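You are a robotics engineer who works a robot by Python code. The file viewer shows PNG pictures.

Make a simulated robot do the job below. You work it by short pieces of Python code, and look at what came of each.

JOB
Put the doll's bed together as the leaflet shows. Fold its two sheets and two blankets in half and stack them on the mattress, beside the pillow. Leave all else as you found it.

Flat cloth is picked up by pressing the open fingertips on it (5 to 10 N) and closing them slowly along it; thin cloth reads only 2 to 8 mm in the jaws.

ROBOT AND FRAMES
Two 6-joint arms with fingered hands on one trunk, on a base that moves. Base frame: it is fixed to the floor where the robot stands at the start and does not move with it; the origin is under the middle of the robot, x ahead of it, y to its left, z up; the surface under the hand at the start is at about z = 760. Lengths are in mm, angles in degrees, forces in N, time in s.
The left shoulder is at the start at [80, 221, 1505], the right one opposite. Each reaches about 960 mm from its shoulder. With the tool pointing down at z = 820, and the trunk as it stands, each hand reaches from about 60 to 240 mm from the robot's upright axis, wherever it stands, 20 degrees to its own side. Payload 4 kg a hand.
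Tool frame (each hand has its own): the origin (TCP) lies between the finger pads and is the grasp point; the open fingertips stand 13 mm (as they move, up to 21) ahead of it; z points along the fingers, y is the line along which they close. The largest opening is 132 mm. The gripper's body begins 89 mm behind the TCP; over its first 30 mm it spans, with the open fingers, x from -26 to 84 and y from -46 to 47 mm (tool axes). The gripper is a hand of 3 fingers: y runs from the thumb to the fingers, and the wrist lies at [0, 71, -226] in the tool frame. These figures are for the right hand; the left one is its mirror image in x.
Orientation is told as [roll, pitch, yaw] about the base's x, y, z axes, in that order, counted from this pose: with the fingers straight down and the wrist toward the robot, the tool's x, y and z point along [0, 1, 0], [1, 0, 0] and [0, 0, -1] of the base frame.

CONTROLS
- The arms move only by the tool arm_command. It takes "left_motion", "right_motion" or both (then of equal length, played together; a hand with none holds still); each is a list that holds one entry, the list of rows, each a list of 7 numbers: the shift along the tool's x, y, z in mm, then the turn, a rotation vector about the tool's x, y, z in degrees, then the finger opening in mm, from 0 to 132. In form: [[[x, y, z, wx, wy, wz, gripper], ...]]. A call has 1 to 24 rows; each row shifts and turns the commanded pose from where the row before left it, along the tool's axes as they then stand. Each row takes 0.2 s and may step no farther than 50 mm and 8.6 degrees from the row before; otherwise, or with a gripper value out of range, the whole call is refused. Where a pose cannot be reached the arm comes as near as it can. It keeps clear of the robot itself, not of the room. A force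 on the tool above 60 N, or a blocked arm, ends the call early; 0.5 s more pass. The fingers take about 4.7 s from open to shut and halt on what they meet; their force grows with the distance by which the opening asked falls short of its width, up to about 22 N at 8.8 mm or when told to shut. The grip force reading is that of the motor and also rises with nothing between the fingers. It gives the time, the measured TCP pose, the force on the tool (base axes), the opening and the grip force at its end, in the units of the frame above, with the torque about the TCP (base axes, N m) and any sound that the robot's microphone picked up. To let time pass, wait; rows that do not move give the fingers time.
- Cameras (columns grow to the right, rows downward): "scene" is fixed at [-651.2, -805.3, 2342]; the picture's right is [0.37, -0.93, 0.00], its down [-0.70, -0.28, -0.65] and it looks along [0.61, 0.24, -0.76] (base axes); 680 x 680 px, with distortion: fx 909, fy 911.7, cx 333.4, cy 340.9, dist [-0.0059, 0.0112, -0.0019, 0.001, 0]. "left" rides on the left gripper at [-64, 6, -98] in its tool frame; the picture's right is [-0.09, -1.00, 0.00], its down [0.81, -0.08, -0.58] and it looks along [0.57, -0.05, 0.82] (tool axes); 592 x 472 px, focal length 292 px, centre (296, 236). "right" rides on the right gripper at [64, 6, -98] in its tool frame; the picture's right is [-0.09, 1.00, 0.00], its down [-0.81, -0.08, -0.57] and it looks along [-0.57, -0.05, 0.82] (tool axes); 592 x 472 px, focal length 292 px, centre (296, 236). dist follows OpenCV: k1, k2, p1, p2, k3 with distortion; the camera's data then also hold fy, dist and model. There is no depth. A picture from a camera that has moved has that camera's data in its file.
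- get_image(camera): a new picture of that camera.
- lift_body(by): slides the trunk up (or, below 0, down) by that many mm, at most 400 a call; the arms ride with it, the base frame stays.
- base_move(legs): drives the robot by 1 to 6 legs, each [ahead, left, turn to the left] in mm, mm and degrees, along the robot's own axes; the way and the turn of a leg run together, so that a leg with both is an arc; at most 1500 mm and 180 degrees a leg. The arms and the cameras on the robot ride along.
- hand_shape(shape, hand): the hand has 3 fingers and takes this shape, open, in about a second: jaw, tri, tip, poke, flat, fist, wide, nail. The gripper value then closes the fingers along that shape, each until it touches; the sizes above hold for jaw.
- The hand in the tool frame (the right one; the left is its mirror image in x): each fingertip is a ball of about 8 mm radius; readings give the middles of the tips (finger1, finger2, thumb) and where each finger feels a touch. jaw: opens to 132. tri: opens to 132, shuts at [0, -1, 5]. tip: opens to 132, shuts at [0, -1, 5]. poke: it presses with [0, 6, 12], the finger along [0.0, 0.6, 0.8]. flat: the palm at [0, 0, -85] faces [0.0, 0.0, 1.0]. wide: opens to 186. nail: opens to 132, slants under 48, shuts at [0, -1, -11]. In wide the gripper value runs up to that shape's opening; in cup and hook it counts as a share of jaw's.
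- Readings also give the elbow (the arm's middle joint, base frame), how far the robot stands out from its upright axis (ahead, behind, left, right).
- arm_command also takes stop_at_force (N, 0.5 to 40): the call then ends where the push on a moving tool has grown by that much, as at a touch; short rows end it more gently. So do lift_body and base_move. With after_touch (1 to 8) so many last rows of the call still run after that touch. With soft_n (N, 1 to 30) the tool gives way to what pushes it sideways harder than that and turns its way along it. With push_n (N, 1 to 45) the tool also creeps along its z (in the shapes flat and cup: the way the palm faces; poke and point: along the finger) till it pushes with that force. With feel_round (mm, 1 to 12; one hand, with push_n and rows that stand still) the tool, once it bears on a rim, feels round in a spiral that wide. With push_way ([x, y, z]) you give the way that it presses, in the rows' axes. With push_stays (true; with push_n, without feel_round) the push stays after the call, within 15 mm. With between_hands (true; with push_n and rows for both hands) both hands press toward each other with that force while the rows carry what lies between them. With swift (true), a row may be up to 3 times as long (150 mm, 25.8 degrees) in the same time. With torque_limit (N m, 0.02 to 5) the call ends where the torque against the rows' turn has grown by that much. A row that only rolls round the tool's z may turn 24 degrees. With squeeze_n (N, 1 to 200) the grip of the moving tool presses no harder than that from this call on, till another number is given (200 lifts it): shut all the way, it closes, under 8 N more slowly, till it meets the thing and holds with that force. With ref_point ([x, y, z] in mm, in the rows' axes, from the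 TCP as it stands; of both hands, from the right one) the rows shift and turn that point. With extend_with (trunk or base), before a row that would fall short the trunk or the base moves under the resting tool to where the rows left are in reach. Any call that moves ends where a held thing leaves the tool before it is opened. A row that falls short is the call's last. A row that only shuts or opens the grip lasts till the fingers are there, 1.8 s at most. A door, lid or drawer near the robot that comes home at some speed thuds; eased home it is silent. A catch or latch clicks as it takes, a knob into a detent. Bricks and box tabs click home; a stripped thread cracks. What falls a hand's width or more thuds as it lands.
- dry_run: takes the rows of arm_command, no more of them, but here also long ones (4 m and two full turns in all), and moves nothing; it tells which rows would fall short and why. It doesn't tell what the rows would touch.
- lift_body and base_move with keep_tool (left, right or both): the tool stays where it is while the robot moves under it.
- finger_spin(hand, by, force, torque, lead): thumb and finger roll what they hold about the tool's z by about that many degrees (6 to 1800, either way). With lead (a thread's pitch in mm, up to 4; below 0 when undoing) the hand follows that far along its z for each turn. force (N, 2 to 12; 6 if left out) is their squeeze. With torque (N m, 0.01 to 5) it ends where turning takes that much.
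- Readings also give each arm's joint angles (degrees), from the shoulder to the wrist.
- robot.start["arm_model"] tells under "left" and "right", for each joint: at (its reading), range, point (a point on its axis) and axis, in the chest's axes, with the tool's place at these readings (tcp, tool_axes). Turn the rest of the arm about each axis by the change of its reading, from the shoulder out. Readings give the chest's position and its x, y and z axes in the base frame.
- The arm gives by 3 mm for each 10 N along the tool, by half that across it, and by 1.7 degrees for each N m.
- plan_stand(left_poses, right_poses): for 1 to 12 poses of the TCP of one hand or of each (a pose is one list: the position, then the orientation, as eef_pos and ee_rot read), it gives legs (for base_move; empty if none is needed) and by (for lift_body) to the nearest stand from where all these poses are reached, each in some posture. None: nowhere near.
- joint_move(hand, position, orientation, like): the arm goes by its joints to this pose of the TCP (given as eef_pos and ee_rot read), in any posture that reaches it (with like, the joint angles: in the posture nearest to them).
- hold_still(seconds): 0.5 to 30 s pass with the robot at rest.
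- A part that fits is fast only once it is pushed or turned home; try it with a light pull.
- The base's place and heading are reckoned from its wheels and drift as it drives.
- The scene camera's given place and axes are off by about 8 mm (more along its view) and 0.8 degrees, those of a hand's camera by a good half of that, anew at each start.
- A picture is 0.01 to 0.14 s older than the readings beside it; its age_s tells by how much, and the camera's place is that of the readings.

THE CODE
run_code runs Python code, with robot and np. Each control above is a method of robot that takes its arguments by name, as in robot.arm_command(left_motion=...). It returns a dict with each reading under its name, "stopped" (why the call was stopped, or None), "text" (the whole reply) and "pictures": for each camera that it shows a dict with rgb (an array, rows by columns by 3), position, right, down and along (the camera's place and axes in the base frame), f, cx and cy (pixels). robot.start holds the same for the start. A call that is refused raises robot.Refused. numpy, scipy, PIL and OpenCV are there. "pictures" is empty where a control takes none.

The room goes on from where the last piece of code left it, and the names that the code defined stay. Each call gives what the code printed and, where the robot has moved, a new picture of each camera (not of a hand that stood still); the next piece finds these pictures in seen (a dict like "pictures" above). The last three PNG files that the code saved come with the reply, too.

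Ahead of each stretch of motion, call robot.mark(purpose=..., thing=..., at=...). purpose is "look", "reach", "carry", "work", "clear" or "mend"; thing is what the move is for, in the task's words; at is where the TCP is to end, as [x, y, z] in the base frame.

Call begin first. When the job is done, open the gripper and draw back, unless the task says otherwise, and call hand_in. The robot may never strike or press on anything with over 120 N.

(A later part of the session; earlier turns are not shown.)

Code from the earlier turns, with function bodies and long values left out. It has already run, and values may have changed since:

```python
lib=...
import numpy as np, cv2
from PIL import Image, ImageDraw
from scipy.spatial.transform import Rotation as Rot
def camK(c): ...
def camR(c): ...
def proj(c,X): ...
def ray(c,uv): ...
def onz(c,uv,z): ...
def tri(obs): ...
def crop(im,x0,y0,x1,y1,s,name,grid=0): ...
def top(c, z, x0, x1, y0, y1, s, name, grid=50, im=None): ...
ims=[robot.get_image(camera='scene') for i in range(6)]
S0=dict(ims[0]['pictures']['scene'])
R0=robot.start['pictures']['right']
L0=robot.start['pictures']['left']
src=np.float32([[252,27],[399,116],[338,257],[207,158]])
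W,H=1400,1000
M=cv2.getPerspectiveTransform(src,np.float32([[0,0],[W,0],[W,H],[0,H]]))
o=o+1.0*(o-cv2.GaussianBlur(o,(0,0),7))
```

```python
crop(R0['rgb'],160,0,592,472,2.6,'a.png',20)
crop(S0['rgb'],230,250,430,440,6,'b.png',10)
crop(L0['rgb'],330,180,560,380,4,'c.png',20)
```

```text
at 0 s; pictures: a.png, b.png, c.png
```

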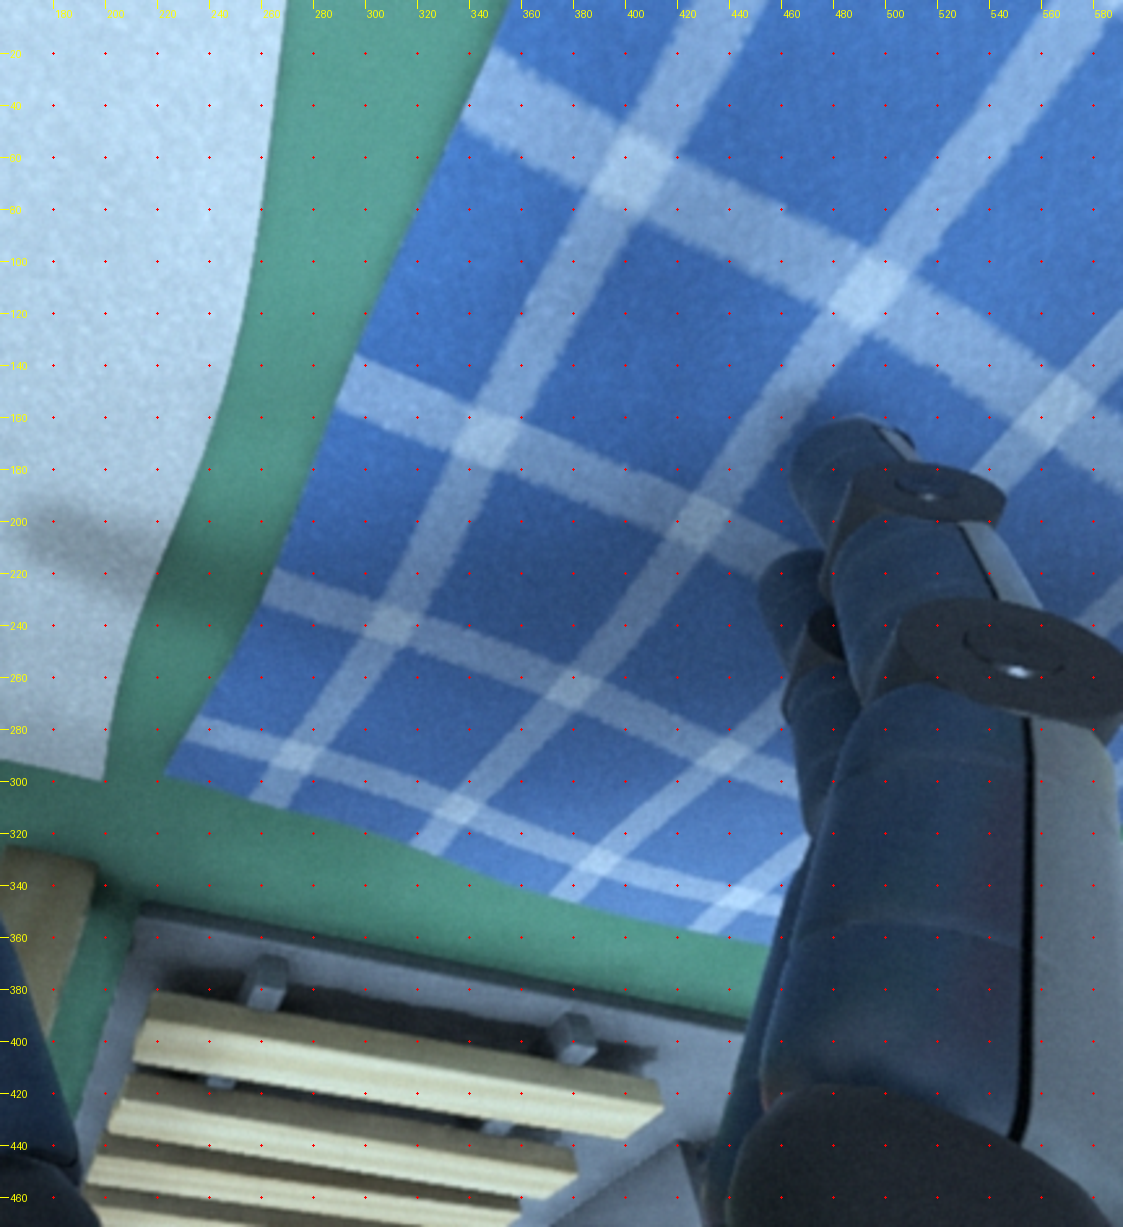

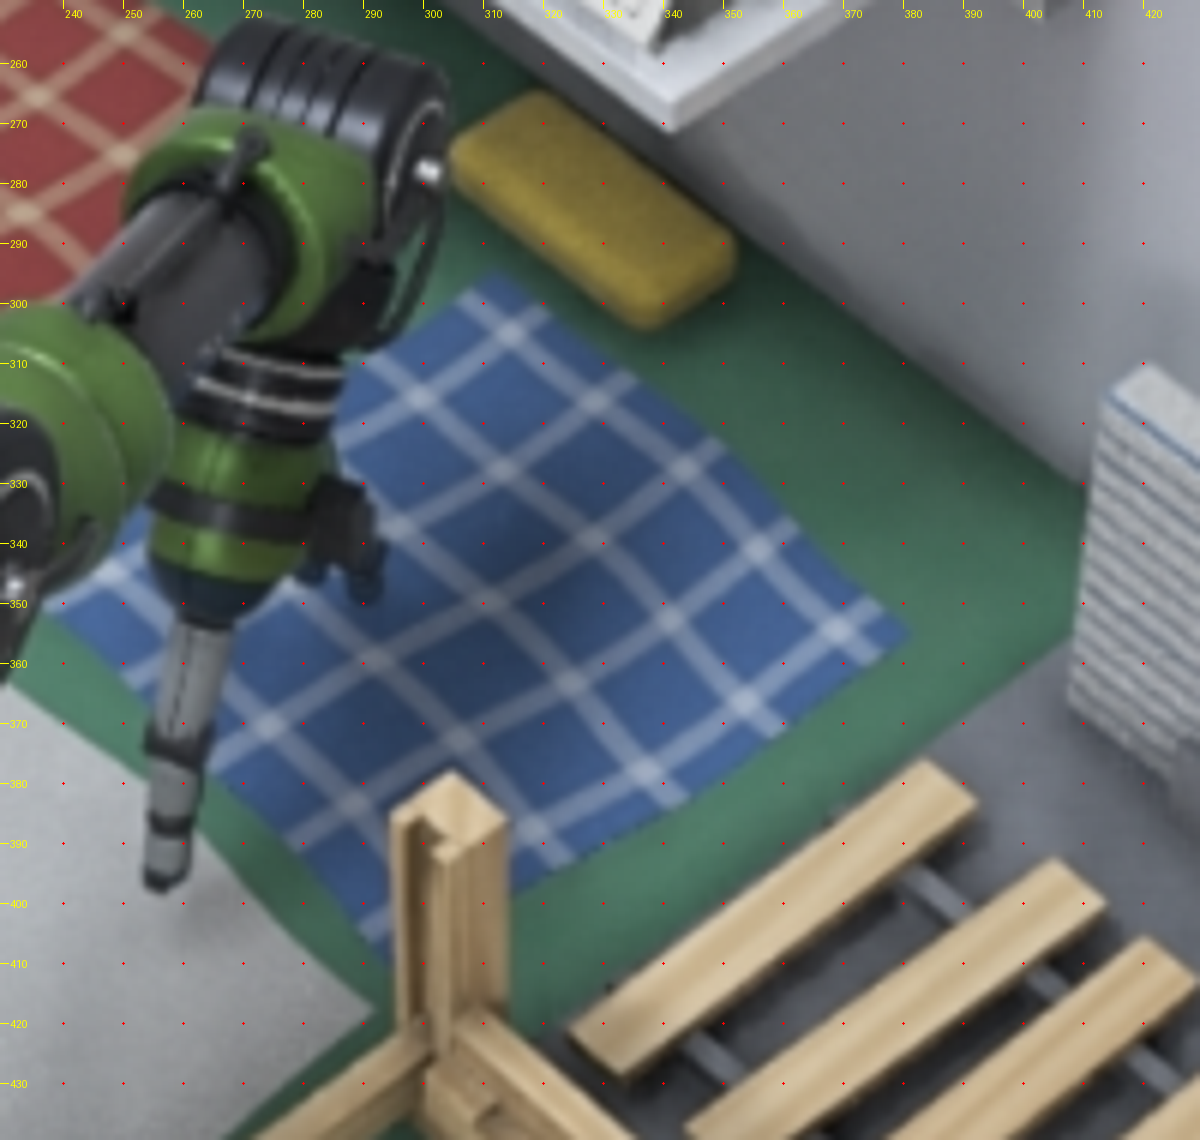

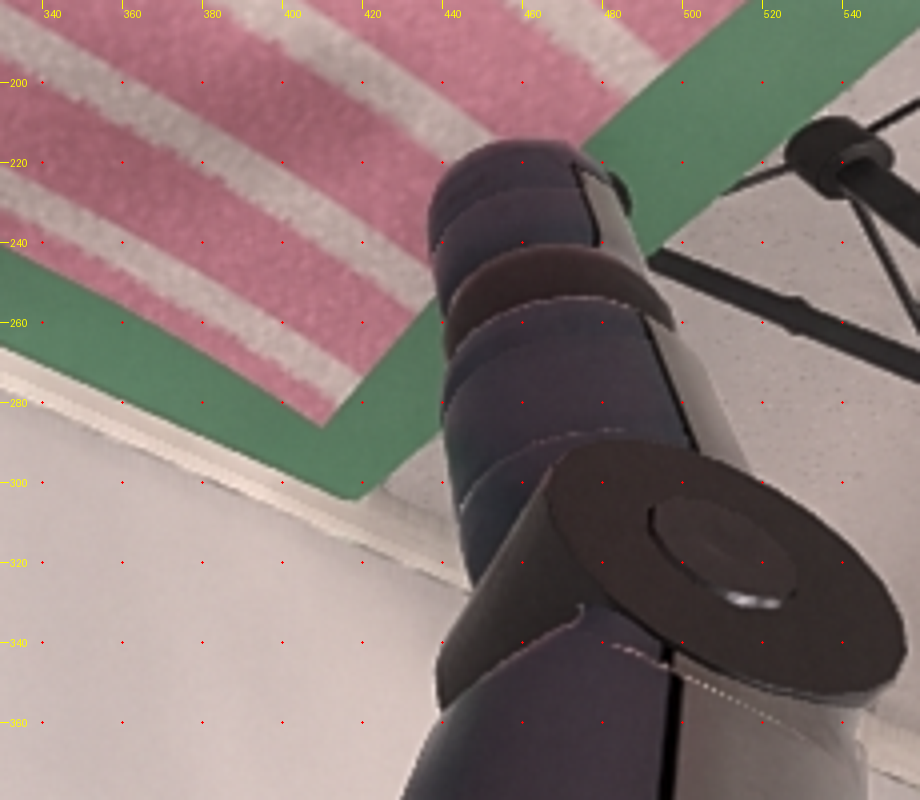

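```python
lib2=r'''
from scipy.optimize import least_squares
CAL={'scene':np.zeros(6),'left':np.zeros(6),'right':np.zeros(6)}
def cor(c,name=None,p=None):
    name=name or c['name']
    p=CAL[name] if p is None else p
    R=camR(c); d=dict(c); d['name']=name
    Rn=Rot.from_rotvec(np.radians(p[3:])).as_matrix().T@R
    d['position']=np.array(c['position'])+R.T@p[:3]
    d['right'],d['down'],d['along']=Rn
    return d
'''
open('lib2.py','w').write(lib2); exec(lib2)
S0['name']='scene';R0['name']='right';L0['name']='left'
pairs=[(R0,(199,300),(291.8,417.8),761),(R0,(309,239),(288.5,383.3),762),(R0,(347,167),(274,370),762),(R0,(335,311),(318.5,388),762),(R0,(380,266),(306,372.5),762),(R0,(430,201),(292.5,359.5),762),(R0,(389,331),(337,378),762),(R0,(440,290),(324.5,363.5),762),(R0,(443,347),(353.5,366.7),762),
(R0,(215,391),(324,421.3),None),(R0,(211,408),(333,428.3),None),(R0,(415,426),(383.5,375.8),None),(R0,(400,438),(392.5,383.3),None),(L0,(410,286.5),(57,339),761)]
known=[((402.3,-221.7,797.8),(257.3,394.7)),((402.8,220.2,797),(80.3,333.3))]
def res(x):
    ps={'scene':x[:6],'right':x[6:12],'left':x[12:18]}; dz=x[18]; X=x[19:].reshape(-1,3)
    r=[x[:3]/np.array([5,5,10]),x[3:6]/0.6,x[6:9]/3,x[9:12]/.35,x[12:15]/3,x[15:18]/.35,[dz/3]]
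    s=cor(S0,p=ps['scene'])
    for (c,a,b,z),Xi in zip(pairs,X):
        r+= [(proj(cor(c,p=ps[c['name']]),Xi)[0]-a)/1.0,(proj(s,Xi)[0]-b)/.4]
        if z: r.append([(Xi[2]-z-dz)/.7])
    for Xi,b in known: r.append((proj(s,Xi)[0]-b)/.5)
    return np.concatenate(r)
x0=np.r_[np.zeros(19),np.concatenate([onz(c,a,z or 785)[0] for c,a,b,z in pairs])]
so=least_squares(res,x0); print(so.cost, np.round(so.x[:19],2)); print(so.x[19:].reshape(-1,3))
CAL['scene']=so.x[:6].copy()
S=cor(S0)
a=onz(S,[(47.5,341.5),(368,673),(584,464),(259,217)],760); print(a)
d=a[0]-a[1]; print(np.degrees(np.arctan2(-d[0],d[1]))); d=a[3]-a[2]; print(np.degrees(np.arctan2(-d[0],d[1])))
d=a[2]-a[1]; print(np.degrees(np.arctan2(d[1],d[0])))
def vert(c,foot,head,z0=760):
    F=onz(c,foot,z0)[0]
    zs=np.arange(z0,z0+700,.5); uv=proj(c,np.c_[np.full(len(zs),F[0]),np.full(len(zs),F[1]),zs])
    e=np.linalg.norm(uv-np.array(head),axis=1); return F,zs[e.argmin()],e.min()
for n,f,h in [('near head',(226.7,501.8),(220.5,454)),('far head',(304.5,442.5),(303.7,393.3)),('near foot',(370,646.3),(373.3,616.5)),('far foot',(448.5,573),(455.5,541.5))]:
    print(n,vert(S,f,h))
```

```text
8.219001925552336 [ 0.7 -0.7  4.7  0.3  0.3 -0.9 -0.1 -0.3 -3.1 -0.2  0.  -0.   0.6 -1.4 -0.   0.1  0.  -0.  -1.6]
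[[ 400.6 -303.3  759.5]
 [ 482.  -257.6  760.3]
 [ 504.  -213.5  760.7]
 [ 496.5 -323.9  760.2]
 [ 525.5 -282.   760.7]
 [ 549.4 -237.8  760.2]
 [ 538.  -350.9  760.2]
 [ 567.9 -308.7  760. ]
 [ 582.6 -373.6  760.7]
 [ 400.1 -377.3  786.3]
 [ 390.4 -402.   787.1]
 [ 562.9 -450.7  787.4]
 [ 552.2 -475.9  787. ]
 [ 393.6  285.6  759.4]]
[[ 378.1  300.7  760. ]
 [ -53.  -650.5  760. ]
 [ 527.  -908.7  760. ]
 [ 956.9   39.2  760. ]]
-24.382978227124298
-24.400669900881933
-24.00026726104879
near head (array([ 159.9, -267.5,  760. ]), np.float64(928.5), np.float64(0.5881576848614706))
far head (array([ 351.5, -353.6,  760. ]), np.float64(928.0), np.float64(0.05595547162381965))
near foot (array([  -6.7, -636.7,  760. ]), np.float64(884.0), np.float64(0.028649415146484142))
far foot (array([ 183.8, -723.3,  760. ]), np.float64(880.5), np.float64(0.4215553493554655))
at 0 s; pictures: none, as the robot has not moved
```

```python
TH=-24.35
def Rz(a): return Rot.from_euler('z',a,degrees=True).as_matrix()
RT=Rz(TH)
def T(X): return np.array(X,float)@RT   # base->table
def B(U): return np.array(U,float)@RT.T
def inT(c):
    d=dict(c); 
    for k in ('position','right','down','along'): d[k]=T(c[k])
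    return d
ST=inT(S)
def onu(c,uv,u,ax=0):
    v=ray(c,uv); p=np.array(c['position'],float)
    return p+v*((u-p[ax])/v[:,ax])[:,None]
print('table',onz(ST,[(47.5,341.5),(368,673),(584,464),(259,217)],760))
print('head near top',onz(ST,[(211.3,445),(222,437),(231.5,445.5),(220.5,454)],928))
print('head far top',onz(ST,[(294.5,385.8),(304.8,377.7),(314.5,385.8),(303.7,393.3)],928))
print('foot near top',onz(ST,[(362,606.5),(373.3,595.3),(384.7,606.3),(373.3,616.5)],882))
print('foot far top',onz(ST,[(444.3,531),(454.8,521.3),(466.2,531.5),(455.5,541.5)],882))
print('slats',onz(ST,[(324,421.3),(333,428.3),(383.5,375.8),(392.5,383.3),(343.5,437.5),(405.3,392.3),(414,399.5),(420,405),(429.3,412.7),(439,420.5),(448.8,428.5),(460.3,437),(470,445)],788))
print('tray',onz(ST,[(468,560.5),(563,469.5)],764))
print('board1 bottom',onz(ST,[(430,522),(493,467)],765))
print('board2 bottom',onz(ST,[(465,543),(521.5,490)],765))
print('matt bottom',onz(ST,[(407.5,367),(541,471.5),(550,465)],765))
print('pillow',onz(ST,[(304,274),(319.5,264.5),(352.5,289.5),(338,299)],782), onz(ST,[(338,305)],760))
print('blue',onz(ST,[(236.5,351),(311,295),(381.5,354.7)],760))
print('red',onz(ST,[(235,236)],760))
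print('white',onz(ST,[(126.5,414),(291.8,417.8),(199.7,486.5)],760))
print('pink',onz(ST,[(57,339),(115.5,404.5)],760))
crop(S0['rgb'],180,130,440,290,5,'a.png',10)
crop(S0['rgb'],395,300,600,490,6,'b.png',10)
top(ST,760,150,900,-680,480,1.15,'top.png')
```

```text
table [[ 220.5  429.8  760. ]
 [ 219.9 -614.5  760. ]
 [ 854.7 -610.6  760. ]
 [ 855.7  430.3  760. ]]
head near top [[ 257.1 -150.6  928. ]
 [ 283.2 -150.   928. ]
 [ 284.1 -177.1  928. ]
 [ 257.1 -178.   928. ]]
head far top [[ 465.2 -151.1  928. ]
 [ 493.9 -149.8  928. ]
 [ 494.2 -177.9  928. ]
 [ 466.  -177.3  928. ]]
foot near top [[ 255.7 -556.5  882. ]
 [ 284.2 -555.3  882. ]
 [ 284.2 -582.6  882. ]
 [ 257.2 -582.2  882. ]]
foot far top [[ 465.6 -555.1  882. ]
 [ 494.4 -554.8  882. ]
 [ 493.9 -582.7  882. ]
 [ 464.6 -582.9  882. ]]
slats [[ 519.4 -179.7  788. ]
 [ 521.  -205.7  788. ]
 [ 699.  -178.5  788. ]
 [ 698.5 -206.5  788. ]
 [ 520.9 -237.4  788. ]
 [ 701.1 -242.6  788. ]
 [ 700.7 -268.8  788. ]
 [ 699.3 -287.7  788. ]
 [ 698.9 -315.1  788. ]
 [ 698.9 -342.9  788. ]
 [ 698.7 -370.8  788. ]
 [ 700.1 -401.5  788. ]
 [ 699.8 -428.5  788. ]]
tray [[ 510.4 -592.3  764. ]
 [ 809.1 -590.2  764. ]]
board1 bottom [[ 517.9 -486.8  765. ]
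 [ 707.4 -488.3  765. ]]
board2 bottom [[ 533.7 -564.1  765. ]
 [ 707.3 -563.2  765. ]]
matt bottom [[ 770.9 -185.1  765. ]
 [ 771.3 -562.6  765. ]
 [ 797.6 -565.4  765. ]]
pillow [[786.4 178.2 782. ]
 [836.5 176.9 782. ]
 [836.7  60.9 782. ]
 [789.6  61.6 782. ]] [[790.8  62.3 760. ]]
blue [[ 521.2  114.7  760. ]
 [ 765.6  130.3  760. ]
 [ 756.8 -117.3  760. ]]
red [[763.2 415.9 760. ]]
white [[ 234.6  137.1  760. ]
 [ 489.  -111.2  760. ]
 [ 238.4 -113.1  760. ]]
pink [[240.6 421.7 760. ]
 [231.9 174.3 760. ]]
at 0 s; pictures: a.png, b.png, top.png
```

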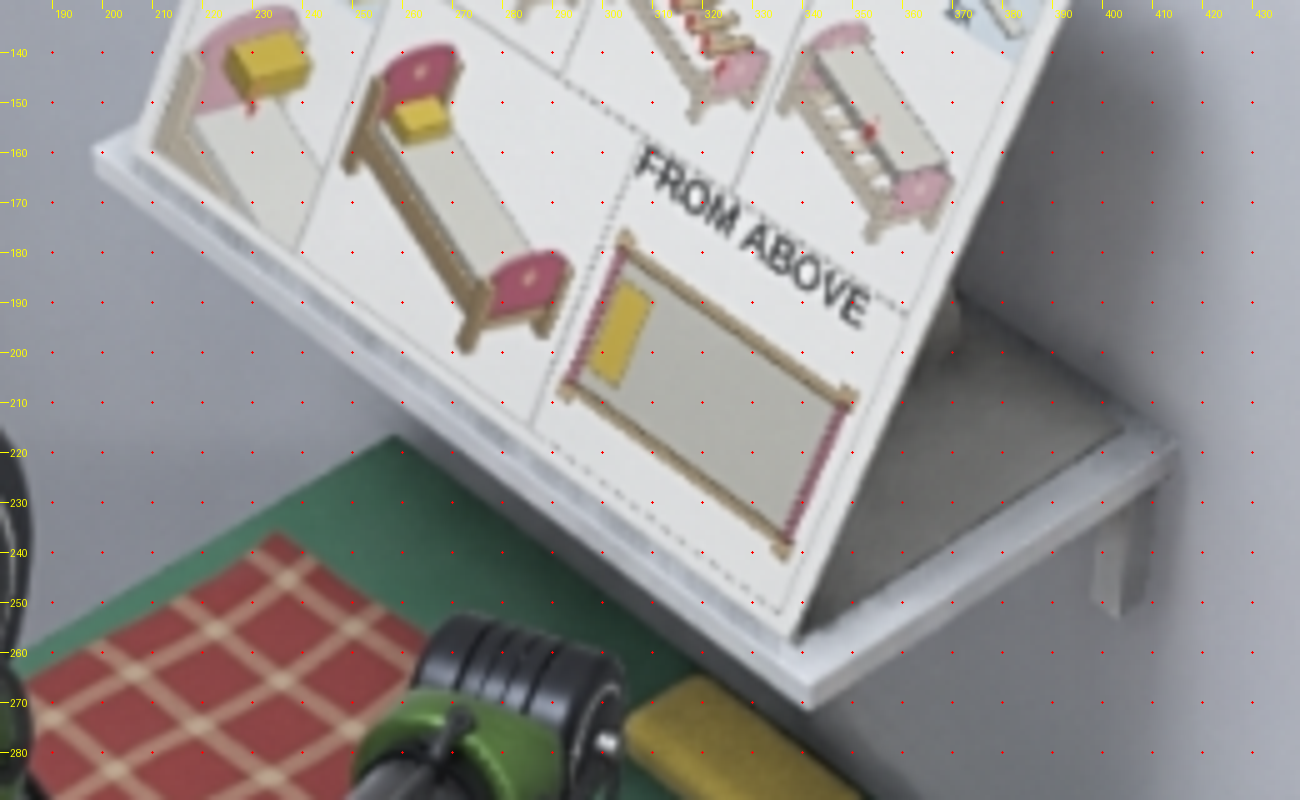

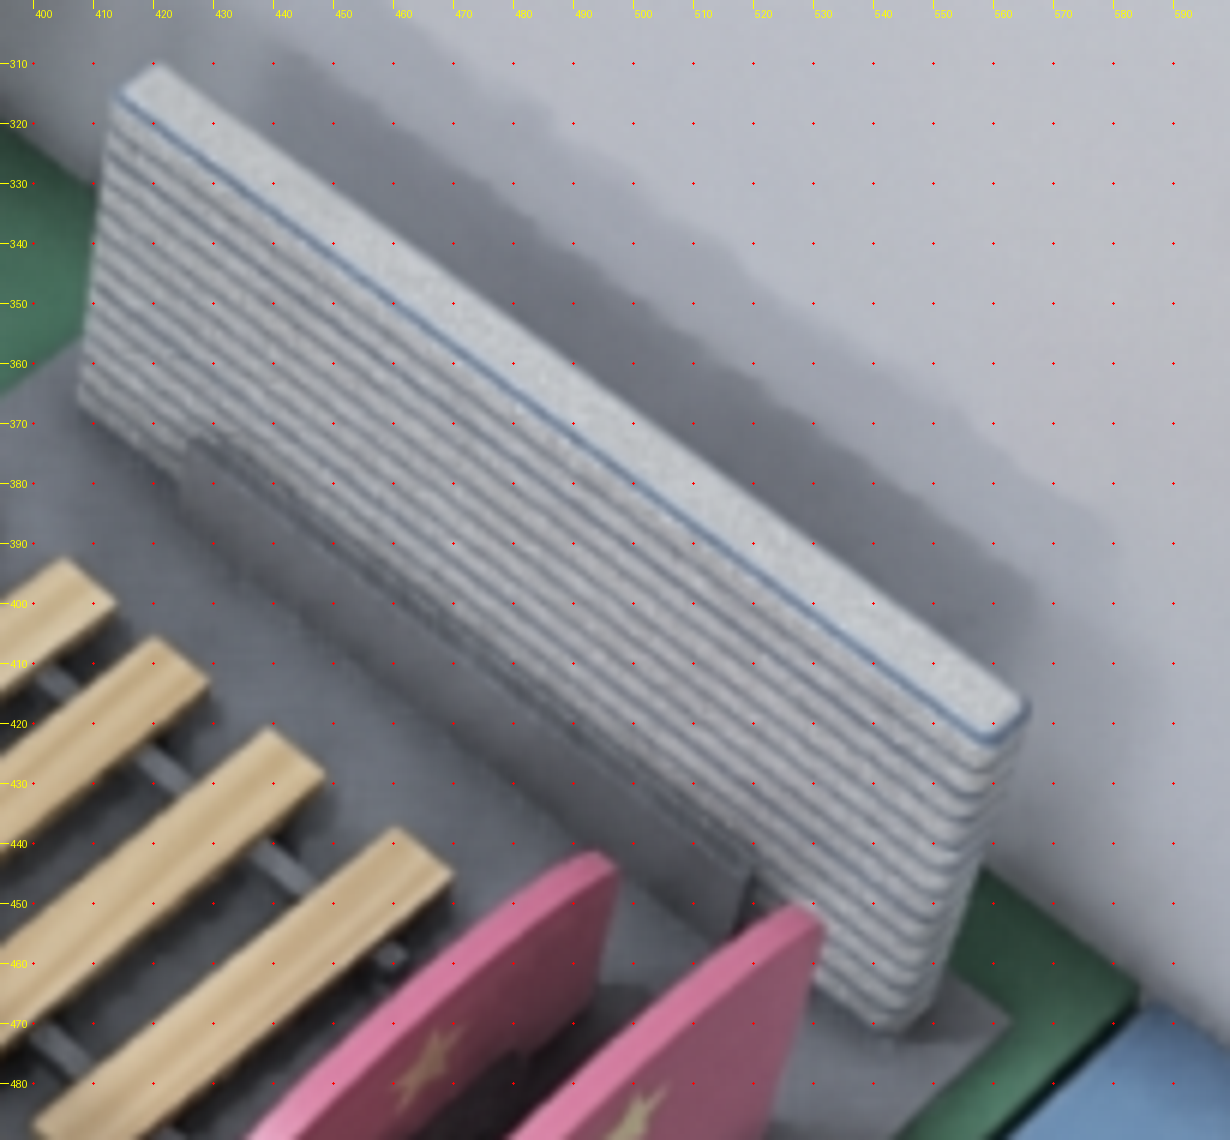

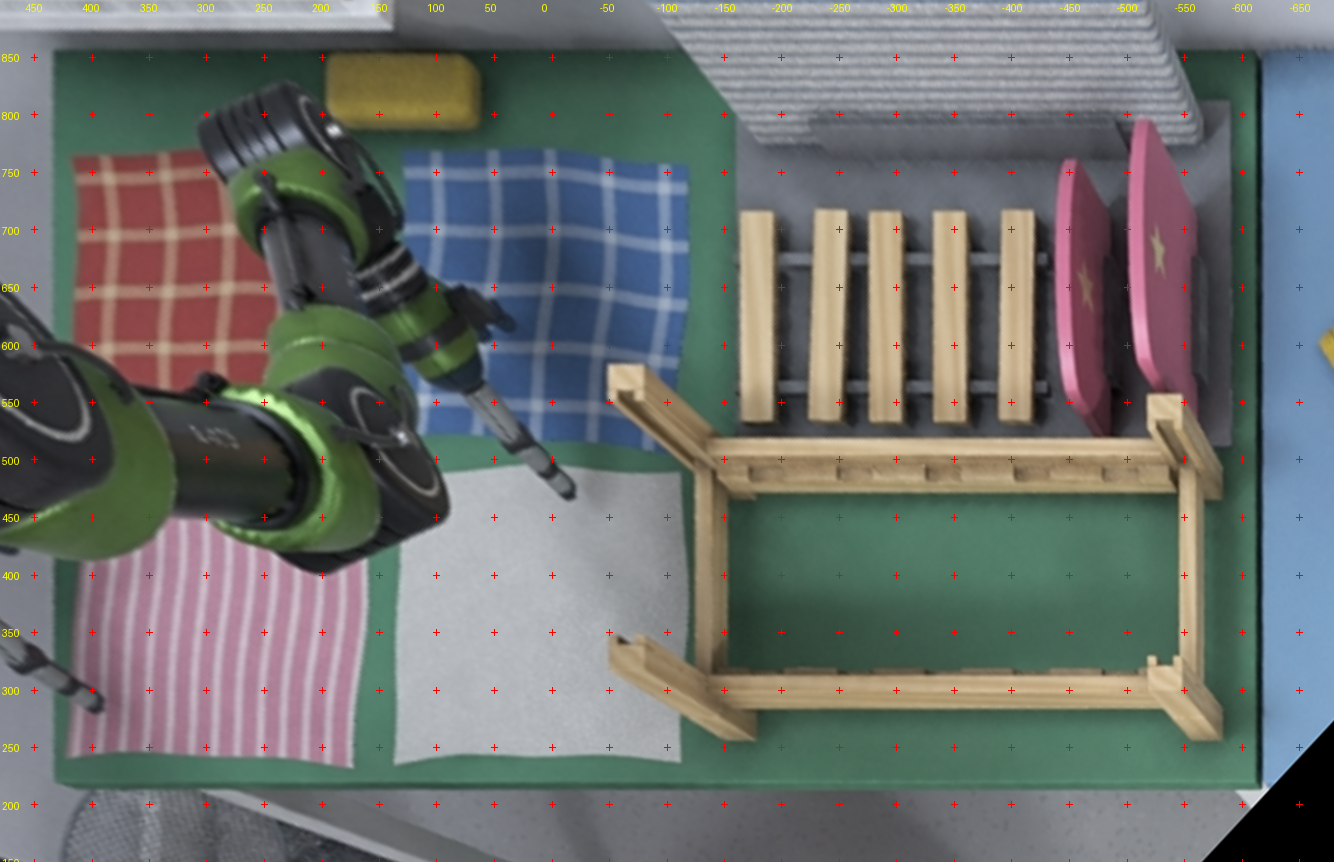

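```python
for uw in (860,875,890):
    p=onu(ST,[(415,218.5)],uw)[0]; print('shelf back corner',p,'front',onz(ST,[(341,267.5),(198,159)],p[2]))
print('matt top',onu(ST,[(413.5,315.5),(559.5,423.5)],771), onu(ST,[(421,310),(566,417.5)],797))
print('b1 top',onu(ST,[(497.5,444.5),(480,458),(463,471.5),(445,489),(433,502),(493,467),(430,522)],-487.5,1))
print('b2 top',onu(ST,[(532,454),(513,466.5),(497,479.5),(478,497),(465,512),(521.5,490)],-563.5,1))
print('rail top', onu(ST,[(305,423)],466+8), onu(ST,[(231,481)],264))
print('cross top',onu(ST,[(302,425)],-171,1),onu(ST,[(447,558)],-576,1))
lib3=r'''
AM=robot.start['arm_model']
R0T=np.array([[0,1,0],[1,0,0],[0,0,-1.]]).T
def rpy2R(r): return Rot.from_euler('xyz',r,degrees=True).as_matrix()@R0T
def R2rpy(R): return Rot.from_matrix(R@R0T.T).as_euler('xyz',degrees=True)
JI=[0,1,3,4,5,6]
def rod(a,t):
    K=np.array([[0,-a[2],a[1]],[a[2],0,-a[0]],[-a[1],a[0],0]]); return np.eye(3)+np.sin(t)*K+(1-np.cos(t))*K@K
_A={}
for h in AM:
    m=AM[h]; ta=np.array(m['tool_axes']).T; u_,s_,v_=np.linalg.svd(ta)
    _A[h]=dict(at=np.array(m['at'])[JI],rng=np.array(m['range'])[JI],pt=np.array(m['point'])[JI],ax=np.array([np.array(m['axis'][i])/np.linalg.norm(m['axis'][i]) for i in JI]),tcp=np.array(m['tcp']),R=u_@v_)
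def fk(h,q,full=False):
    m=_A[h]; R=np.eye(3); t=np.zeros(3); pts=[];axs=[]
    for i in range(6):
        pts.append(R@m['pt'][i]+t); axs.append(R@m['ax'][i])
        Ri=rod(m['ax'][i],np.radians(q[i]-m['at'][i])); ti=m['pt'][i]-Ri@m['pt'][i]
        t=R@ti+t; R=R@Ri
    if full: return R@m['tcp']+t,R@m['R'],np.array(pts),np.array(axs)
    return R@m['tcp']+t,R@m['R']
def ik1(h,p,R,q0,n=60):
    q=np.array(q0,float); rg=_A[h]['rng']
    for it in range(n):
        pp,RR,pts,axs=fk(h,q,True)
        e=np.r_[p-pp,200*Rot.from_matrix(R@RR.T).as_rotvec()]
        if np.linalg.norm(e)<0.3: break
        J=np.r_[np.cross(axs,pp-pts).T,200*axs.T]
        dq=np.degrees(np.linalg.solve(J.T@J+25*np.eye(6),J.T@e))
        dq*=min(1,25/np.abs(dq).max()); q=np.clip(q+dq,rg[:,0],rg[:,1])
    return q,np.linalg.norm(e)
def ikall(h,p,R):
    # closed form-ish, both wrist branches
    m=_A[h]; w=p+R@(m['R'].T@(m['pt'][4]-m['tcp'])); out=[]
    sh=m['pt'][1]; a=m['pt'][2]-sh; b=m['pt'][4]-m['pt'][2]; la=np.linalg.norm(a); lb=np.linalg.norm(b)
    d=w-sh; D=np.linalg.norm(d)
    if D>la+lb-1: return out
    for sg in (1,-1):
        yaw=np.degrees(np.arctan2(sg*d[1],sg*d[0])); q1=yaw*np.sign(m['ax'][0][2])
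        if abs(q1)>107: continue
        r=sg*np.hypot(d[0],d[1]); el=np.degrees(np.arccos(np.clip((D*D-la*la-lb*lb)/(2*la*lb),-1,1)))
        a0=np.degrees(np.arctan2(a[0],-a[2])); b0=np.degrees(np.arctan2(b[0],-b[2]))
        aa=np.degrees(np.arctan2(r,-d[2]))-np.degrees(np.arctan2(lb*np.sin(np.radians(el)),la+lb*np.cos(np.radians(el))))
        q2=m['at'][1]+aa-a0; q4=m['at'][2]+el-(b0-a0)
        q=np.array([q1,q2,q4,m['at'][3],m['at'][4],m['at'][5]])
        _,R1,_,ax=fk(h,q,True)
        f=R@(m['R'].T@m['ax'][5])  # wanted last axis
        e5=ax[3]; e6=ax[4]; n=np.cross(e6,e5)
        # angle of last axis about e6 from e5
        th0=np.arctan2(ax[5]@n,ax[5]@e5); th=np.arccos(np.clip(f@e5,-1,1))
        for s in (1,-1):
            d6=s*th-th0; g=rod(e6,d6)@ax[5]; gp=g-(g@e5)*e5; fp=f-(f@e5)*e5
            d5=np.arctan2(np.cross(gp,fp)@e5,gp@fp)
            qq=q.copy(); qq[3]+=np.degrees(d5); qq[4]+=np.degrees(d6)
            _,R2,_,ax2=fk(h,qq,True); qq[5]+=np.degrees(Rot.from_matrix(R@R2.T).as_rotvec()@ax2[5])
            qq=(qq+180)%360-180
            mg=np.minimum(qq-m['rng'][:,0],m['rng'][:,1]-qq).min()
            out.append((mg,qq))
    return sorted(out,key=lambda t:-t[0])
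'''
open('lib3.py','w').write(lib3); exec(lib3)
p,R=fk('right',[10,30,70,20,-60,40]); print(p,ikall('right',p,R))
for ch in (1587,1505,1400,1300):
  print('chest',ch)
  for yaw in (0,45,90,135,160,180,-135,-90,-45):
    s=''
    for x in range(250,900,50):
        o=ikall('right',np.array([x,-120,770-ch]),rpy2R([0,0,yaw]))
        s+='%5d'%(o[0][0] if o else -99)
    print('%5d'%yaw,s)
```

```text
shelf back corner [ 860.   -87.9 1087.5] front [[ 647.1  -88.8 1087.5]
 [ 649.5  370.8 1087.5]]
shelf back corner [ 875.   -75.7 1070.7] front [[ 659.3  -76.6 1070.7]
 [ 661.7  389.2 1070.7]]
shelf back corner [ 890.   -63.4 1053.9] front [[ 671.4  -64.3 1053.9]
 [ 673.9  407.6 1053.9]]
matt top [[ 771.  -184.7  934.5]
 [ 771.  -566.9  936.4]] [[ 797.  -182.4  930.8]
 [ 797.  -564.5  929.2]]
b1 top [[ 703.  -487.5  849.2]
 [ 648.2 -487.5  857.2]
 [ 597.  -487.5  863. ]
 [ 546.7 -487.5  855.2]
 [ 514.5 -487.5  844.4]
 [ 708.9 -487.5  762.5]
 [ 516.9 -487.5  767. ]]
b2 top [[ 702.5 -563.5  898.8]
 [ 640.1 -563.5  920.6]
 [ 592.5 -563.5  927. ]
 [ 539.8 -563.5  925.4]
 [ 507.1 -563.5  910.9]
 [ 706.6 -563.5  766.1]]
rail top [[ 474.  -170.7  815.3]] [[ 264.  -190.8  843. ]]
cross top [[ 465.4 -171.   816.6]] [[ 460.3 -576.   816.3]]
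[ 824.5 -354.8 -414.5] [(np.float64(55.00665248035227), array([ 10.,  30.,  70.,  20., -60.,  40.])), (np.float64(4.00179720012261), array([  10.,   30.,   70., -160.,   60., -140.]))]
chest 1587
    0    19   19   21   19  -99  -99  -99  -99  -99  -99  -99  -99  -99
   45    17   19   22   23  -99  -99  -99  -99  -99  -99  -99  -99  -99
   90    26   29   32   37  -99  -99  -99  -99  -99  -99  -99  -99  -99
  135    46   51   55   53   43   23  -99  -99  -99  -99  -99  -99  -99
  160    45   50   56   58   49   36  -99  -99  -99  -99  -99  -99  -99
  180    43   48   50   42   37   37  -99  -99  -99  -99  -99  -99  -99
 -135    41   47   54   59   50   36  -99  -99  -99  -99  -99  -99  -99
  -90    47   53   52   51   37  -99  -99  -99  -99  -99  -99  -99  -99
  -45    32   30   31   33  -99  -99  -99  -99  -99  -99  -99  -99  -99
chest 1505
    0     4    3    3    4    8   18  -99  -99  -99  -99  -99  -99  -99
   45     2    2    4    6   10   18  -99  -99  -99  -99  -99  -99  -99
   90    13   16   18   21   24   29   22  -99  -99  -99  -99  -99  -99
  135    36   41   44   47   50   53   49   28  -99  -99  -99  -99  -99
  160    38   43   49   55   52   50   49   40  -99  -99  -99  -99  -99
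  180    35   40   35   27   22   18   16   16  -99  -99  -99  -99  -99
 -135    34   40   42   44   45   47   51   39  -99  -99  -99  -99  -99
  -90    39   43   41   40   41   42   40  -99  -99  -99  -99  -99  -99
  -45    19   17   16   16   18   22  -99  -99  -99  -99  -99  -99  -99
chest 1400
    0   -11  -13  -14  -14  -12   -9   -3  -99  -99  -99  -99  -99  -99
   45   -14  -14  -13  -12   -9   -5    0   12  -99  -99  -99  -99  -99
   90    -1    1    3    6    8   12   16   21  -99  -99  -99  -99  -99
  135    23   28   31   34   36   38   41   45   49   20  -99  -99  -99
  160    29   32   36   41   40   38   36   35   36   37  -99  -99  -99
  180    27   30   25   19   14   11    9    8    7    8  -99  -99  -99
 -135    24   29   32   33   34   36   37   39   43   34  -99  -99  -99
  -90    30   30   28   27   26   27   29   32   35  -99  -99  -99  -99
  -45     5    3    1    0    1    3    6   14  -99  -99  -99  -99  -99
chest 1300
    0   -27  -29  -30  -30  -28  -26  -21  -15  -99  -99  -99  -99  -99
   45   -31  -30  -29  -27  -24  -21  -17  -11    0  -99  -99  -99  -99
   90   -15  -12   -9   -6   -3    0    2    7   13   23  -99  -99  -99
  135    11   15   18   20   23   25   28   31   36   41   29  -99  -99
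  160    12   15   20   25   32   30   28   28   28   29   31  -99  -99
  180    10   13   18   14   10    8    6    5    4    4    4  -99  -99
 -135     9   13   18   24   27   28   29   31   33   36   40  -99  -99
  -90    13   18   15   14   14   14   16   19   22   29  -99  -99  -99
  -45    -7  -10  -11  -12  -11  -10   -7   -3    3  -99  -99  -99  -99
at 0 s; pictures: none, as the robot has not moved
```

```python
print('column edge',onu(S,[(65,455),(140,680)],-70,1), onu(S,[(65,455),(140,680)],-100,1))
print('leg foot',onz(ST,[(122,512)],0))
print('base front',onz(S,[(100,528),(150,540),(225,585)],250),onz(S,[(100,528),(150,540),(225,585)],180))
LT=inT(L0)
for z in (0,200,400): print('tripod',z,onz(LT,[(538,218),(492,243),(592,272),(592,200)],z))
def Ry(a): return Rot.from_euler('y',a,degrees=True).as_matrix()
def Rx(a): return Rot.from_euler('x',a,degrees=True).as_matrix()
def marg(h,p,R,ru,rv,ch):
    o=ikall(h,np.array(p,float)-[ru+4,rv,ch],R)
    return (o[0][0],o[0][1]) if o else (-99,None)
Rm=rpy2R([0,0,-90])
keys={'hb pick':([605,-557,905],Rm),'hb up':([605,-557,1080],Rm),'hb over':([375,-164,1085],Rm),'hb in':([375,-164,955],Rm),
'fb pick':([610,-482,845],Rm),'fb over':([375,-569,985],Rm),'fb in':([375,-569,900],Rm),
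's1':([610,-193,785],Rm),'s5':([610,-415,785],Rm),'p1':([375,-215,810],Rm),'p5':([375,-520,810],Rm),'p5up':([375,-520,900],Rm),'mat':([784,-375,918],rpy2R([0,0,180]))}
print(list(keys))
for ch in (1400,1450,1505):
  for ru in (0,50,90):
    for rv in (-250,-300,-370):
        print(ch,ru,rv,' '.join('%4d'%marg('right',p,R,ru,rv,ch)[0] for p,R in keys.values()))
```

```text
column edge [[ -10.1  -70.  1043.5]
 [ -34.9  -70.    90.1]] [[ -36.1 -100.  1096.4]
 [ -60.  -100.   181.9]]
leg foot [[257.1 399.3   0. ]]
base front [[ 224.2  172.   250. ]
 [ 244.1   36.1  250. ]
 [ 207.5 -196.4  250. ]] [[ 253.4  204.7  180. ]
 [ 273.9   64.2  180. ]
 [ 236.2 -176.   180. ]]
tripod 0 [[ -658.4   387.9     0. ]
 [ -607.7   546.3     0. ]
 [-1089.5   441.9     0. ]
 [ -754.3   248.8     0. ]]
tripod 200 [[-428.5  377.5  200. ]
 [-389.   500.7  200. ]
 [-763.8  419.5  200. ]
 [-503.   269.4  200. ]]
tripod 400 [[-198.6  367.1  400. ]
 [-170.4  455.1  400. ]
 [-438.   397.1  400. ]
 [-251.8  289.9  400. ]]
['hb pick', 'hb up', 'hb over', 'hb in', 'fb pick', 'fb over', 'fb in', 's1', 's5', 'p1', 'p5', 'p5up', 'mat']
1400 0 -250    3  -13    2   21   15  -21  -11   44   27   38    4   -6    2
1400 0 -300    6  -10    5   24   18  -17   -6   33   31   41   10   -1    8
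1400 0 -370   10   -7   11   26   23   -9    1  -99   36   39   19    7   18
1400 50 -250    0  -17    1   22   11  -25  -14   42   23   37    2   -8    2
1400 50 -300    2  -14    5   25   15  -19   -8   47   27   41    9   -1    7
1400 50 -370    7  -10   10   21   20  -10    1   38   33   34   20    8   15
1400 90 -250   -3  -20    1   18    9  -28  -17   41   22   33    1  -10    2
1400 90 -300    0  -17    4   21   13  -21  -10   45   26   36    9   -2    7
1400 90 -370    5  -12    9   17   18  -10    1   52   32   29   21   10   15
1450 0 -250    9   -9    9   28   22  -16   -5   18   35   44   11    0    4
1450 0 -300   12   -6   12   31   24  -11    0  -99   39   48   16    5   12
1450 0 -370   16   -2   18   29   29   -3    7  -99   40   44   25   13  -99
1450 50 -250    5  -13    9   28   17  -19   -8   47   31   46    9   -2    3
1450 50 -300    8  -10   12   28   21  -13   -2   37   34   45   16    4    9
1450 50 -370   13   -6   16   24   26   -3    7  -99   40   38   26   15   18
1450 90 -250    2  -16   10   24   15  -21  -10   48   28   42    8   -3    3
1450 90 -300    5  -13   13   24   19  -15   -3   52   33   40   15    4    9
1450 90 -370   11   -8   13   20   25   -3    7   35   39   33   28   16   18
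1505 0 -250   17   -3   17   36   31   -9    1  -99  -99   52   18    6  -99
1505 0 -300   19   -1   20   38   33   -4    6  -99  -99   56   23   12  -99
1505 0 -370   23    2   24   33   38    3   14  -99  -99   50   32   20  -99
1505 50 -250   12   -7   18   36   25  -12    0   16   40   55   16    4    5
1505 50 -300   15   -5   21   32   29   -6    4  -99   43   51   23   11   13
1505 50 -370   20    0   19   27   34    3   14  -99   39   44   33   22   17
1505 90 -250    9  -10   16   32   23  -14   -2   41   37   51   15    3    5
1505 90 -300   12   -7   19   28   26   -7    3   29   41   46   22   11   12
1505 90 -370   18   -2   16   23   32    3   14  -99   47   38   34   23   22
at 0 s; pictures: none, as the robot has not moved
```

```python
lib4=r'''
from scipy.ndimage import gaussian_filter1d
from scipy.spatial.transform import Slerp
ST8={'r':robot.start}
GR={'left':132.,'right':132.}
def upd(r):
    if 'right_eef_pos' in r: ST8['r']=r
    return r
def pose(h,r=None):
    r=r or ST8['r']; return T(r[h+'_eef_pos']), RT.T@rpy2R(r[h+'_ee_rot'])
def ori(yaw,tilt=0,side=0):
    # table axes; tilt>0: fingers point away from the robot (+u); side>0: fingers point to the left (+v)
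    return Rx(side)@Ry(-tilt)@rpy2R([0,0,yaw])
def chest(r=None):
    r=r or ST8['r']; A=np.array(r['chest axes']).T; u_,s_,v_=np.linalg.svd(A)
    return T(r['chest position']),RT.T@(u_@v_)
def dense(wps,sm,v,w):
    P=np.array([x[0] for x in wps],float); Rs=Rot.from_matrix([x[1] for x in wps])
    c=[max(np.linalg.norm(P[i+1]-P[i])/v,np.degrees((Rs[i+1]*Rs[i].inv()).magnitude())/w,1e-3) for i in range(len(P)-1)]
    t=np.r_[0,np.cumsum(c)]; n=400; s=np.linspace(0,t[-1],n)
    p=np.stack([np.interp(s,t,P[:,k]) for k in range(3)],1); q=Slerp(t,Rs)(s).as_quat()
    for i in range(1,n):
        if q[i]@q[i-1]<0:q[i]*=-1
    X=np.c_[p,q]
    if sm>0 and len(wps)>2:
        E=np.r_[2*X[0]-X[:0:-1],X,2*X[-1]-X[-2::-1]]
        X=gaussian_filter1d(E,min(sm/t[-1],.2)*n,axis=0,mode='nearest')[n-1:2*n-1]
    return X,t[-1]
def ease(N,a=2.0,b=2.0):
    t=(np.arange(N)+.5); v=np.minimum(1,np.minimum(t/a if a else 1e9,(N-t)/b if b else 1e9))*np.ones(N); return np.cumsum(v)/v.sum()
def sample(X,fr):
    s=np.linspace(0,1,len(X)); Y=np.stack([np.interp(fr,s,X[:,k]) for k in range(7)],1)
    return [(y[:3],Rot.from_quat(y[3:]).as_matrix()) for y in Y]
def torows(start,ps,g):
    rows=[];p0,R0_=start; g=np.broadcast_to(g,len(ps))
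    for (p,R),gi in zip(ps,g):
        rows.append([*(R0_.T@(p-p0)),*np.degrees(Rot.from_matrix(R0_.T@R).as_rotvec()),gi]); p0,R0_=p,R
    return [[round(float(x),3) for x in r] for r in rows]
def track(h,ps,r=None,ch=None,q=None):
    r=r or ST8['r']; cp,cR=ch or chest(r); q=np.array(r[h+'_joint angles'])[JI] if q is None else q; out=[]
    for p,R in ps:
        q,e=ik1(h,cR.T@(p-cp),cR.T@R,q); _,_,pts,_=fk(h,q,True)
        out.append((q.copy(),e,pts@cR.T+cp))
    return out
def plan(left=None,right=None,gl=None,gr=None,v=40,w=8,sm=1.0,N=None,a=2,b=2,show=False,start=None):
    W={'left':left,'right':right}; G={'left':gl,'right':gr}; D={}; st={}
    for h in W:
        if W[h] is not None:
            st[h]=(start or {}).get(h) or pose(h); wp=[st[h]]
            for x in W[h]: wp.append((np.array(x[0],float),wp[-1][1] if x[1] is None else x[1]))
            D[h]=dense(wp,sm,v,w)
    if N is None: N=max(2,int(np.ceil(max(d[1] for d in D.values())+(a+b)/2)))
    fr=ease(N,a,b); out={}
    for h in D:
        ps=sample(D[h][0],fr); g=GR[h] if G[h] is None else G[h]
        rows=torows(st[h],ps,g); tr=track(h,ps); A=np.array(rows); Q=np.array([t[0] for t in tr]); rg=_A[h]['rng']
        mg=np.minimum(Q-rg[:,0],rg[:,1]-Q).min(0)
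        print(h,'N',N,'step %.1f %.1f'%(np.linalg.norm(A[:,:3],axis=1).max(),np.linalg.norm(A[:,3:6],axis=1).max()),'ikerr %.1f'%max(t[1] for t in tr),'margins',mg.round(),'dq',np.abs(np.diff(Q,axis=0)).max().round(),'qend',Q[-1].round())
        if show:
            for (p,R),t in zip(ps,tr): print('  ',p.round(),t[0].round(),'%.0f'%t[1],'elbow',t[2][2].round(),'wrist',t[2][4].round())
        out[h]=dict(rows=rows,ps=ps,tr=tr)
    return out
def dry(pl):
    n=len(next(iter(pl.values()))['rows'])
    r=robot.dry_run(**{h+'_motion':[pl[h]['rows'][:24]] for h in pl}); print(r['text'])
def rep(r,hs=('left','right')):
    for h in hs:
        p,R=pose(h,r); print(h,'T',p.round(1),'rpy',R2rpy(R).round(1),'F',T(r[h+'_wrist_force']).round(1),'M',np.round(T(r[h+'_ft_torque'])*1000),'w',r[h+'_width'],'gf',r[h+'_grip_force'],'q',r[h+'_joint angles'])
    ex={k:v for k,v in r.items() if k not in robot.start and k!='pictures'}
    print('t',r['time_s'],'stopped:',r['stopped'],'chest z',r['chest position'][2],ex)
def go(pl,**kw):
    n=len(next(iter(pl.values()))['rows']); k=int(np.ceil(n/24)); sz=int(np.ceil(n/k))
    for i in range(0,n,sz):
        r=upd(robot.arm_command(**{h+'_motion':[pl[h]['rows'][i:i+sz]] for h in pl},**kw))
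        for h in pl: GR[h]=pl[h]['rows'][i:i+sz][-1][6]
        if r['stopped']: break
    rep(r,list(pl)); return r
def mark(purpose,thing,at): robot.mark(purpose=purpose,thing=thing,at=[round(float(x),1) for x in B(at)])
VIEWS={}
def snap(cam,key,n=3):
    L=[robot.get_image(camera=cam)['pictures'][cam] for i in range(n)]
    c=dict(L[-1]); c['rgb']=np.mean([l['rgb'].astype(np.float32) for l in L],0); c['name']=cam
    c=inT(c)
    if cam!='scene': c['pose']=pose(cam); c['tips']=ST8['r'][cam+'_fingertips']
    VIEWS[key]=c; return c
def V(key): return cor(VIEWS[key])
'''
open('lib4.py','w').write(lib4); exec(lib4)
for k,c in (('S0',S0),('R0',R0),('L0',L0)): VIEWS[k]=inT(c)
print('base side',onz(S,[(228,600),(232,625),(222,660)],180),onz(S,[(228,600),(232,625),(222,660)],100))
# robot-frame targets (robot frame == base frame now)
def rb(p,R): return T(p), RT.T@R
pl=plan(right=[rb([430,-225,860],ori(-35,5)),rb([325,-140,1070],ori(-90,28))],
        left=[rb([440,235,850],ori(50)),rb([360,270,940],ori(115)),rb([300,280,1000],ori(165))],N=24,show=True)
dry(pl)
```

```text
base side [[ 202.6 -201.3  180. ]
 [ 147.4 -240.   180. ]
 [  59.  -257.1  180. ]] [[ 234.1 -179.   100. ]
 [ 176.9 -219.1  100. ]
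 [  85.2 -236.8  100. ]]
left N 24 step 14.5 7.5 ikerr 16.1 margins [ 80.  34.   9. 123.   0.  34.] dq 7.0 qend [ 27. -32. 138.  26. -76. 138.]
   [342. 398. 803.] [   0.   17.   57.    1. -114.    2.] 0 elbow [ 116.  296. 1158.] wrist [ 405.  429. 1029.]
   [338. 397. 809.] [   1.   16.   60.    4. -115.    7.] 3 elbow [ 107.  295. 1155.] wrist [ 398.  435. 1034.]
   [332. 397. 816.] [   3.   14.   64.    9. -115.   13.] 10 elbow [  96.  293. 1151.] wrist [ 386.  442. 1042.]
   [326. 397. 823.] [   4.   12.   68.   13. -115.   20.] 15 elbow [  84.  290. 1147.] wrist [ 374.  448. 1049.]
   [320. 396. 831.] [   6.   10.   71.   17. -115.   27.] 16 elbow [  73.  287. 1143.] wrist [ 361.  454. 1057.]
   [314. 396. 838.] [   7.    8.   75.   22. -115.   35.] 15 elbow [  61.  283. 1140.] wrist [ 347.  459. 1064.]
   [307. 396. 846.] [   9.    6.   79.   25. -115.   42.] 11 elbow [  49.  278. 1137.] wrist [ 332.  462. 1071.]
   [299. 396. 854.] [  10.    4.   83.   29. -115.   48.] 5 elbow [  36.  271. 1134.] wrist [ 315.  464. 1080.]
   [290. 395. 864.] [  12.    2.   88.   32. -115.   55.] 0 elbow [  22.  264. 1132.] wrist [ 297.  466. 1090.]
   [280. 395. 874.] [  14.   -1.   92.   34. -113.   62.] 0 elbow [   8.  255. 1130.] wrist [ 278.  466. 1100.]
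   [270. 395. 885.] [  15.   -3.   97.   37. -112.   68.] 0 elbow [  -5.  245. 1129.] wrist [ 259.  465. 1110.]
   [260. 395. 895.] [  17.   -6.  101.   38. -110.   74.] 0 elbow [ -18.  234. 1128.] wrist [ 240.  463. 1121.]
   [250. 395. 905.] [  19.   -8.  105.   40. -107.   80.] 0 elbow [ -30.  223. 1129.] wrist [ 221.  459. 1131.]
   [240. 395. 916.] [  21.  -11.  109.   40. -105.   85.] 0 elbow [ -41.  212. 1130.] wrist [ 203.  455. 1141.]
   [230. 394. 926.] [  22.  -13.  113.   41. -102.   91.] 0 elbow [ -51.  200. 1131.] wrist [ 185.  449. 1152.]
   [220. 394. 936.] [ 24. -15. 117.  41. -99.  96.] 0 elbow [ -60.  187. 1134.] wrist [ 169.  442. 1162.]
   [211. 392. 946.] [ 25. -18. 120.  40. -96. 102.] 0 elbow [ -70.  174. 1137.] wrist [ 153.  434. 1171.]
   [202. 390. 955.] [ 26. -20. 123.  39. -93. 107.] 0 elbow [ -79.  161. 1140.] wrist [ 140.  424. 1181.]
   [193. 388. 964.] [ 27. -23. 127.  38. -89. 113.] 0 elbow [ -88.  148. 1145.] wrist [ 127.  413. 1190.]
   [184. 386. 973.] [ 27. -25. 130.  36. -86. 119.] 0 elbow [ -97.  135. 1150.] wrist [ 115.  402. 1199.]
   [175. 383. 982.] [ 27. -28. 133.  33. -82. 125.] 0 elbow [-106.  123. 1156.] wrist [ 105.  390. 1208.]
   [167. 381. 991.] [ 27. -30. 136.  30. -79. 131.] 0 elbow [-114.  112. 1162.] wrist [  96.  379. 1217.]
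   [160. 379. 998.] [ 27. -32. 138.  27. -76. 137.] 0 elbow [-121.  105. 1167.] wrist [  90.  370. 1223.]
   [ 158.  379. 1000.] [ 27. -32. 138.  26. -76. 138.] 0 elbow [-124.  102. 1168.] wrist [  88.  367. 1226.]
right N 24 step 18.1 4.3 ikerr 26.1 margins [ 99.  29.   0. 122.   0.  83.] dq 5.0 qend [ -4. -37. 147.  38. -82.  89.]
   [525.  -5. 804.] [   0.   17.   57.    1. -114.    1.] 0 elbow [ 298. -108. 1158.] wrist [ 589.   23. 1029.]
   [521.  -7. 809.] [   1.   15.   61.    3. -115.    4.] 3 elbow [ 289. -113. 1154.] wrist [ 585.   16. 1035.]
   [516. -10. 816.] [   2.   13.   65.    5. -115.    7.] 10 elbow [ 278. -120. 1149.] wrist [ 580.    6. 1043.]
   [511. -13. 823.] [   2.   11.   69.    8. -115.   11.] 16 elbow [ 267. -127. 1145.] wrist [ 574.   -3. 1051.]
   [506. -16. 830.] [   3.    9.   73.   11. -115.   15.] 21 elbow [ 256. -132. 1142.] wrist [ 568.  -12. 1059.]
   [501. -18. 838.] [   4.    8.   77.   13. -115.   20.] 24 elbow [ 245. -138. 1138.] wrist [ 561.  -21. 1067.]
   [495. -21. 845.] [   5.    6.   81.   16. -115.   24.] 25 elbow [ 234. -143. 1136.] wrist [ 553.  -30. 1075.]
   [489. -23. 854.] [   6.    4.   85.   19. -115.   28.] 26 elbow [ 222. -148. 1133.] wrist [ 544.  -39. 1084.]
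   [483. -24. 864.] [   6.    1.   89.   21. -115.   32.] 26 elbow [ 209. -153. 1131.] wrist [ 534.  -47. 1094.]
   [475. -24. 875.] [   7.   -1.   93.   24. -115.   36.] 24 elbow [ 195. -158. 1130.] wrist [ 522.  -55. 1106.]
   [467. -22. 889.] [   7.   -3.   98.   27. -115.   41.] 22 elbow [ 179. -163. 1129.] wrist [ 508.  -62. 1119.]
   [458. -21. 903.] [   8.   -6.  103.   30. -115.   45.] 17 elbow [ 163. -168. 1128.] wrist [ 492.  -69. 1132.]
   [449. -18. 918.] [   8.   -9.  108.   33. -115.   49.] 10 elbow [ 147. -173. 1129.] wrist [ 476.  -75. 1146.]
   [439. -16. 933.] [   8.  -11.  112.   35. -115.   53.] 2 elbow [ 130. -178. 1130.] wrist [ 459.  -81. 1159.]
   [430. -13. 948.] [   8.  -14.  117.   37. -113.   57.] 0 elbow [ 113. -183. 1132.] wrist [ 441.  -86. 1173.]
   [420. -11. 963.] [   8.  -17.  121.   39. -111.   61.] 0 elbow [  97. -188. 1135.] wrist [ 423.  -90. 1186.]
   [411.  -8. 979.] [   7.  -19.  126.   41. -108.   65.] 0 elbow [  80. -194. 1139.] wrist [ 404.  -94. 1199.]
   [401.  -6. 994.] [   7.  -22.  130.   42. -105.   68.] 0 elbow [  64. -200. 1143.] wrist [ 385.  -97. 1211.]
   [ 392.   -3. 1009.] [   6.  -25.  134.   42. -102.   72.] 0 elbow [  48. -208. 1149.] wrist [ 366. -100. 1223.]
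   [ 382.   -1. 1024.] [  4. -28. 137.  42. -98.  76.] 0 elbow [  32. -217. 1156.] wrist [ 346. -101. 1235.]
   [ 373.    1. 1040.] [  2. -31. 141.  42. -93.  79.] 0 elbow [  17. -228. 1163.] wrist [ 326. -102. 1247.]
   [ 363.    4. 1055.] [ -0. -34. 144.  40. -88.  84.] 0 elbow [   4. -242. 1172.] wrist [ 307. -102. 1258.]
   [ 356.    6. 1066.] [ -3. -36. 147.  39. -84.  87.] 0 elbow [  -4. -255. 1179.] wrist [ 292. -102. 1267.]
   [ 354.    6. 1070.] [ -4. -37. 147.  38. -82.  89.] 6 elbow [  -6. -260. 1182.] wrist [ 287. -101. 1265.]
left hand would fall short: row 3, 4, 5, 6, 7, 8, 9, 10, 12 (row 3: joint 5 at its end (1 is at the shoulder); short by 12.0 mm and 7.0 degrees; no clear posture reaches the last pose from here; it does with the base 71.0 mm ahead and 71.0 to the left; it does with the tool turned by [-8.0, 13.0, 0.0] degrees about the base axes; with extend_with the robot looks for a place from which the rows are in reach)
right hand would fall short: row 3, 4, 5, 6, 7, 8, 9, 10, 11, 12, 13, 14, 15, 16, 17, 18, 19, 20, 21, 22, 23 (row 3: joint 5 at its end (1 is at the shoulder); short by 11.0 mm and 4.0 degrees; the last pose is in reach with the trunk moved by 50.0 mm; with extend_with the robot looks for a place from which the rows are in reach)
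left fingertips at the last pose, as now bent (base frame): [[230.0, 310.0, 996.0], [224.0, 287.0, 996.0], [371.0, 260.0, 997.0]]
right fingertips at the last pose, as now bent (base frame): [[337.0, -214.0, 1072.0], [316.0, -214.0, 1061.0], [326.0, -65.0, 1067.0]]
at 0 s; pictures: scene
```

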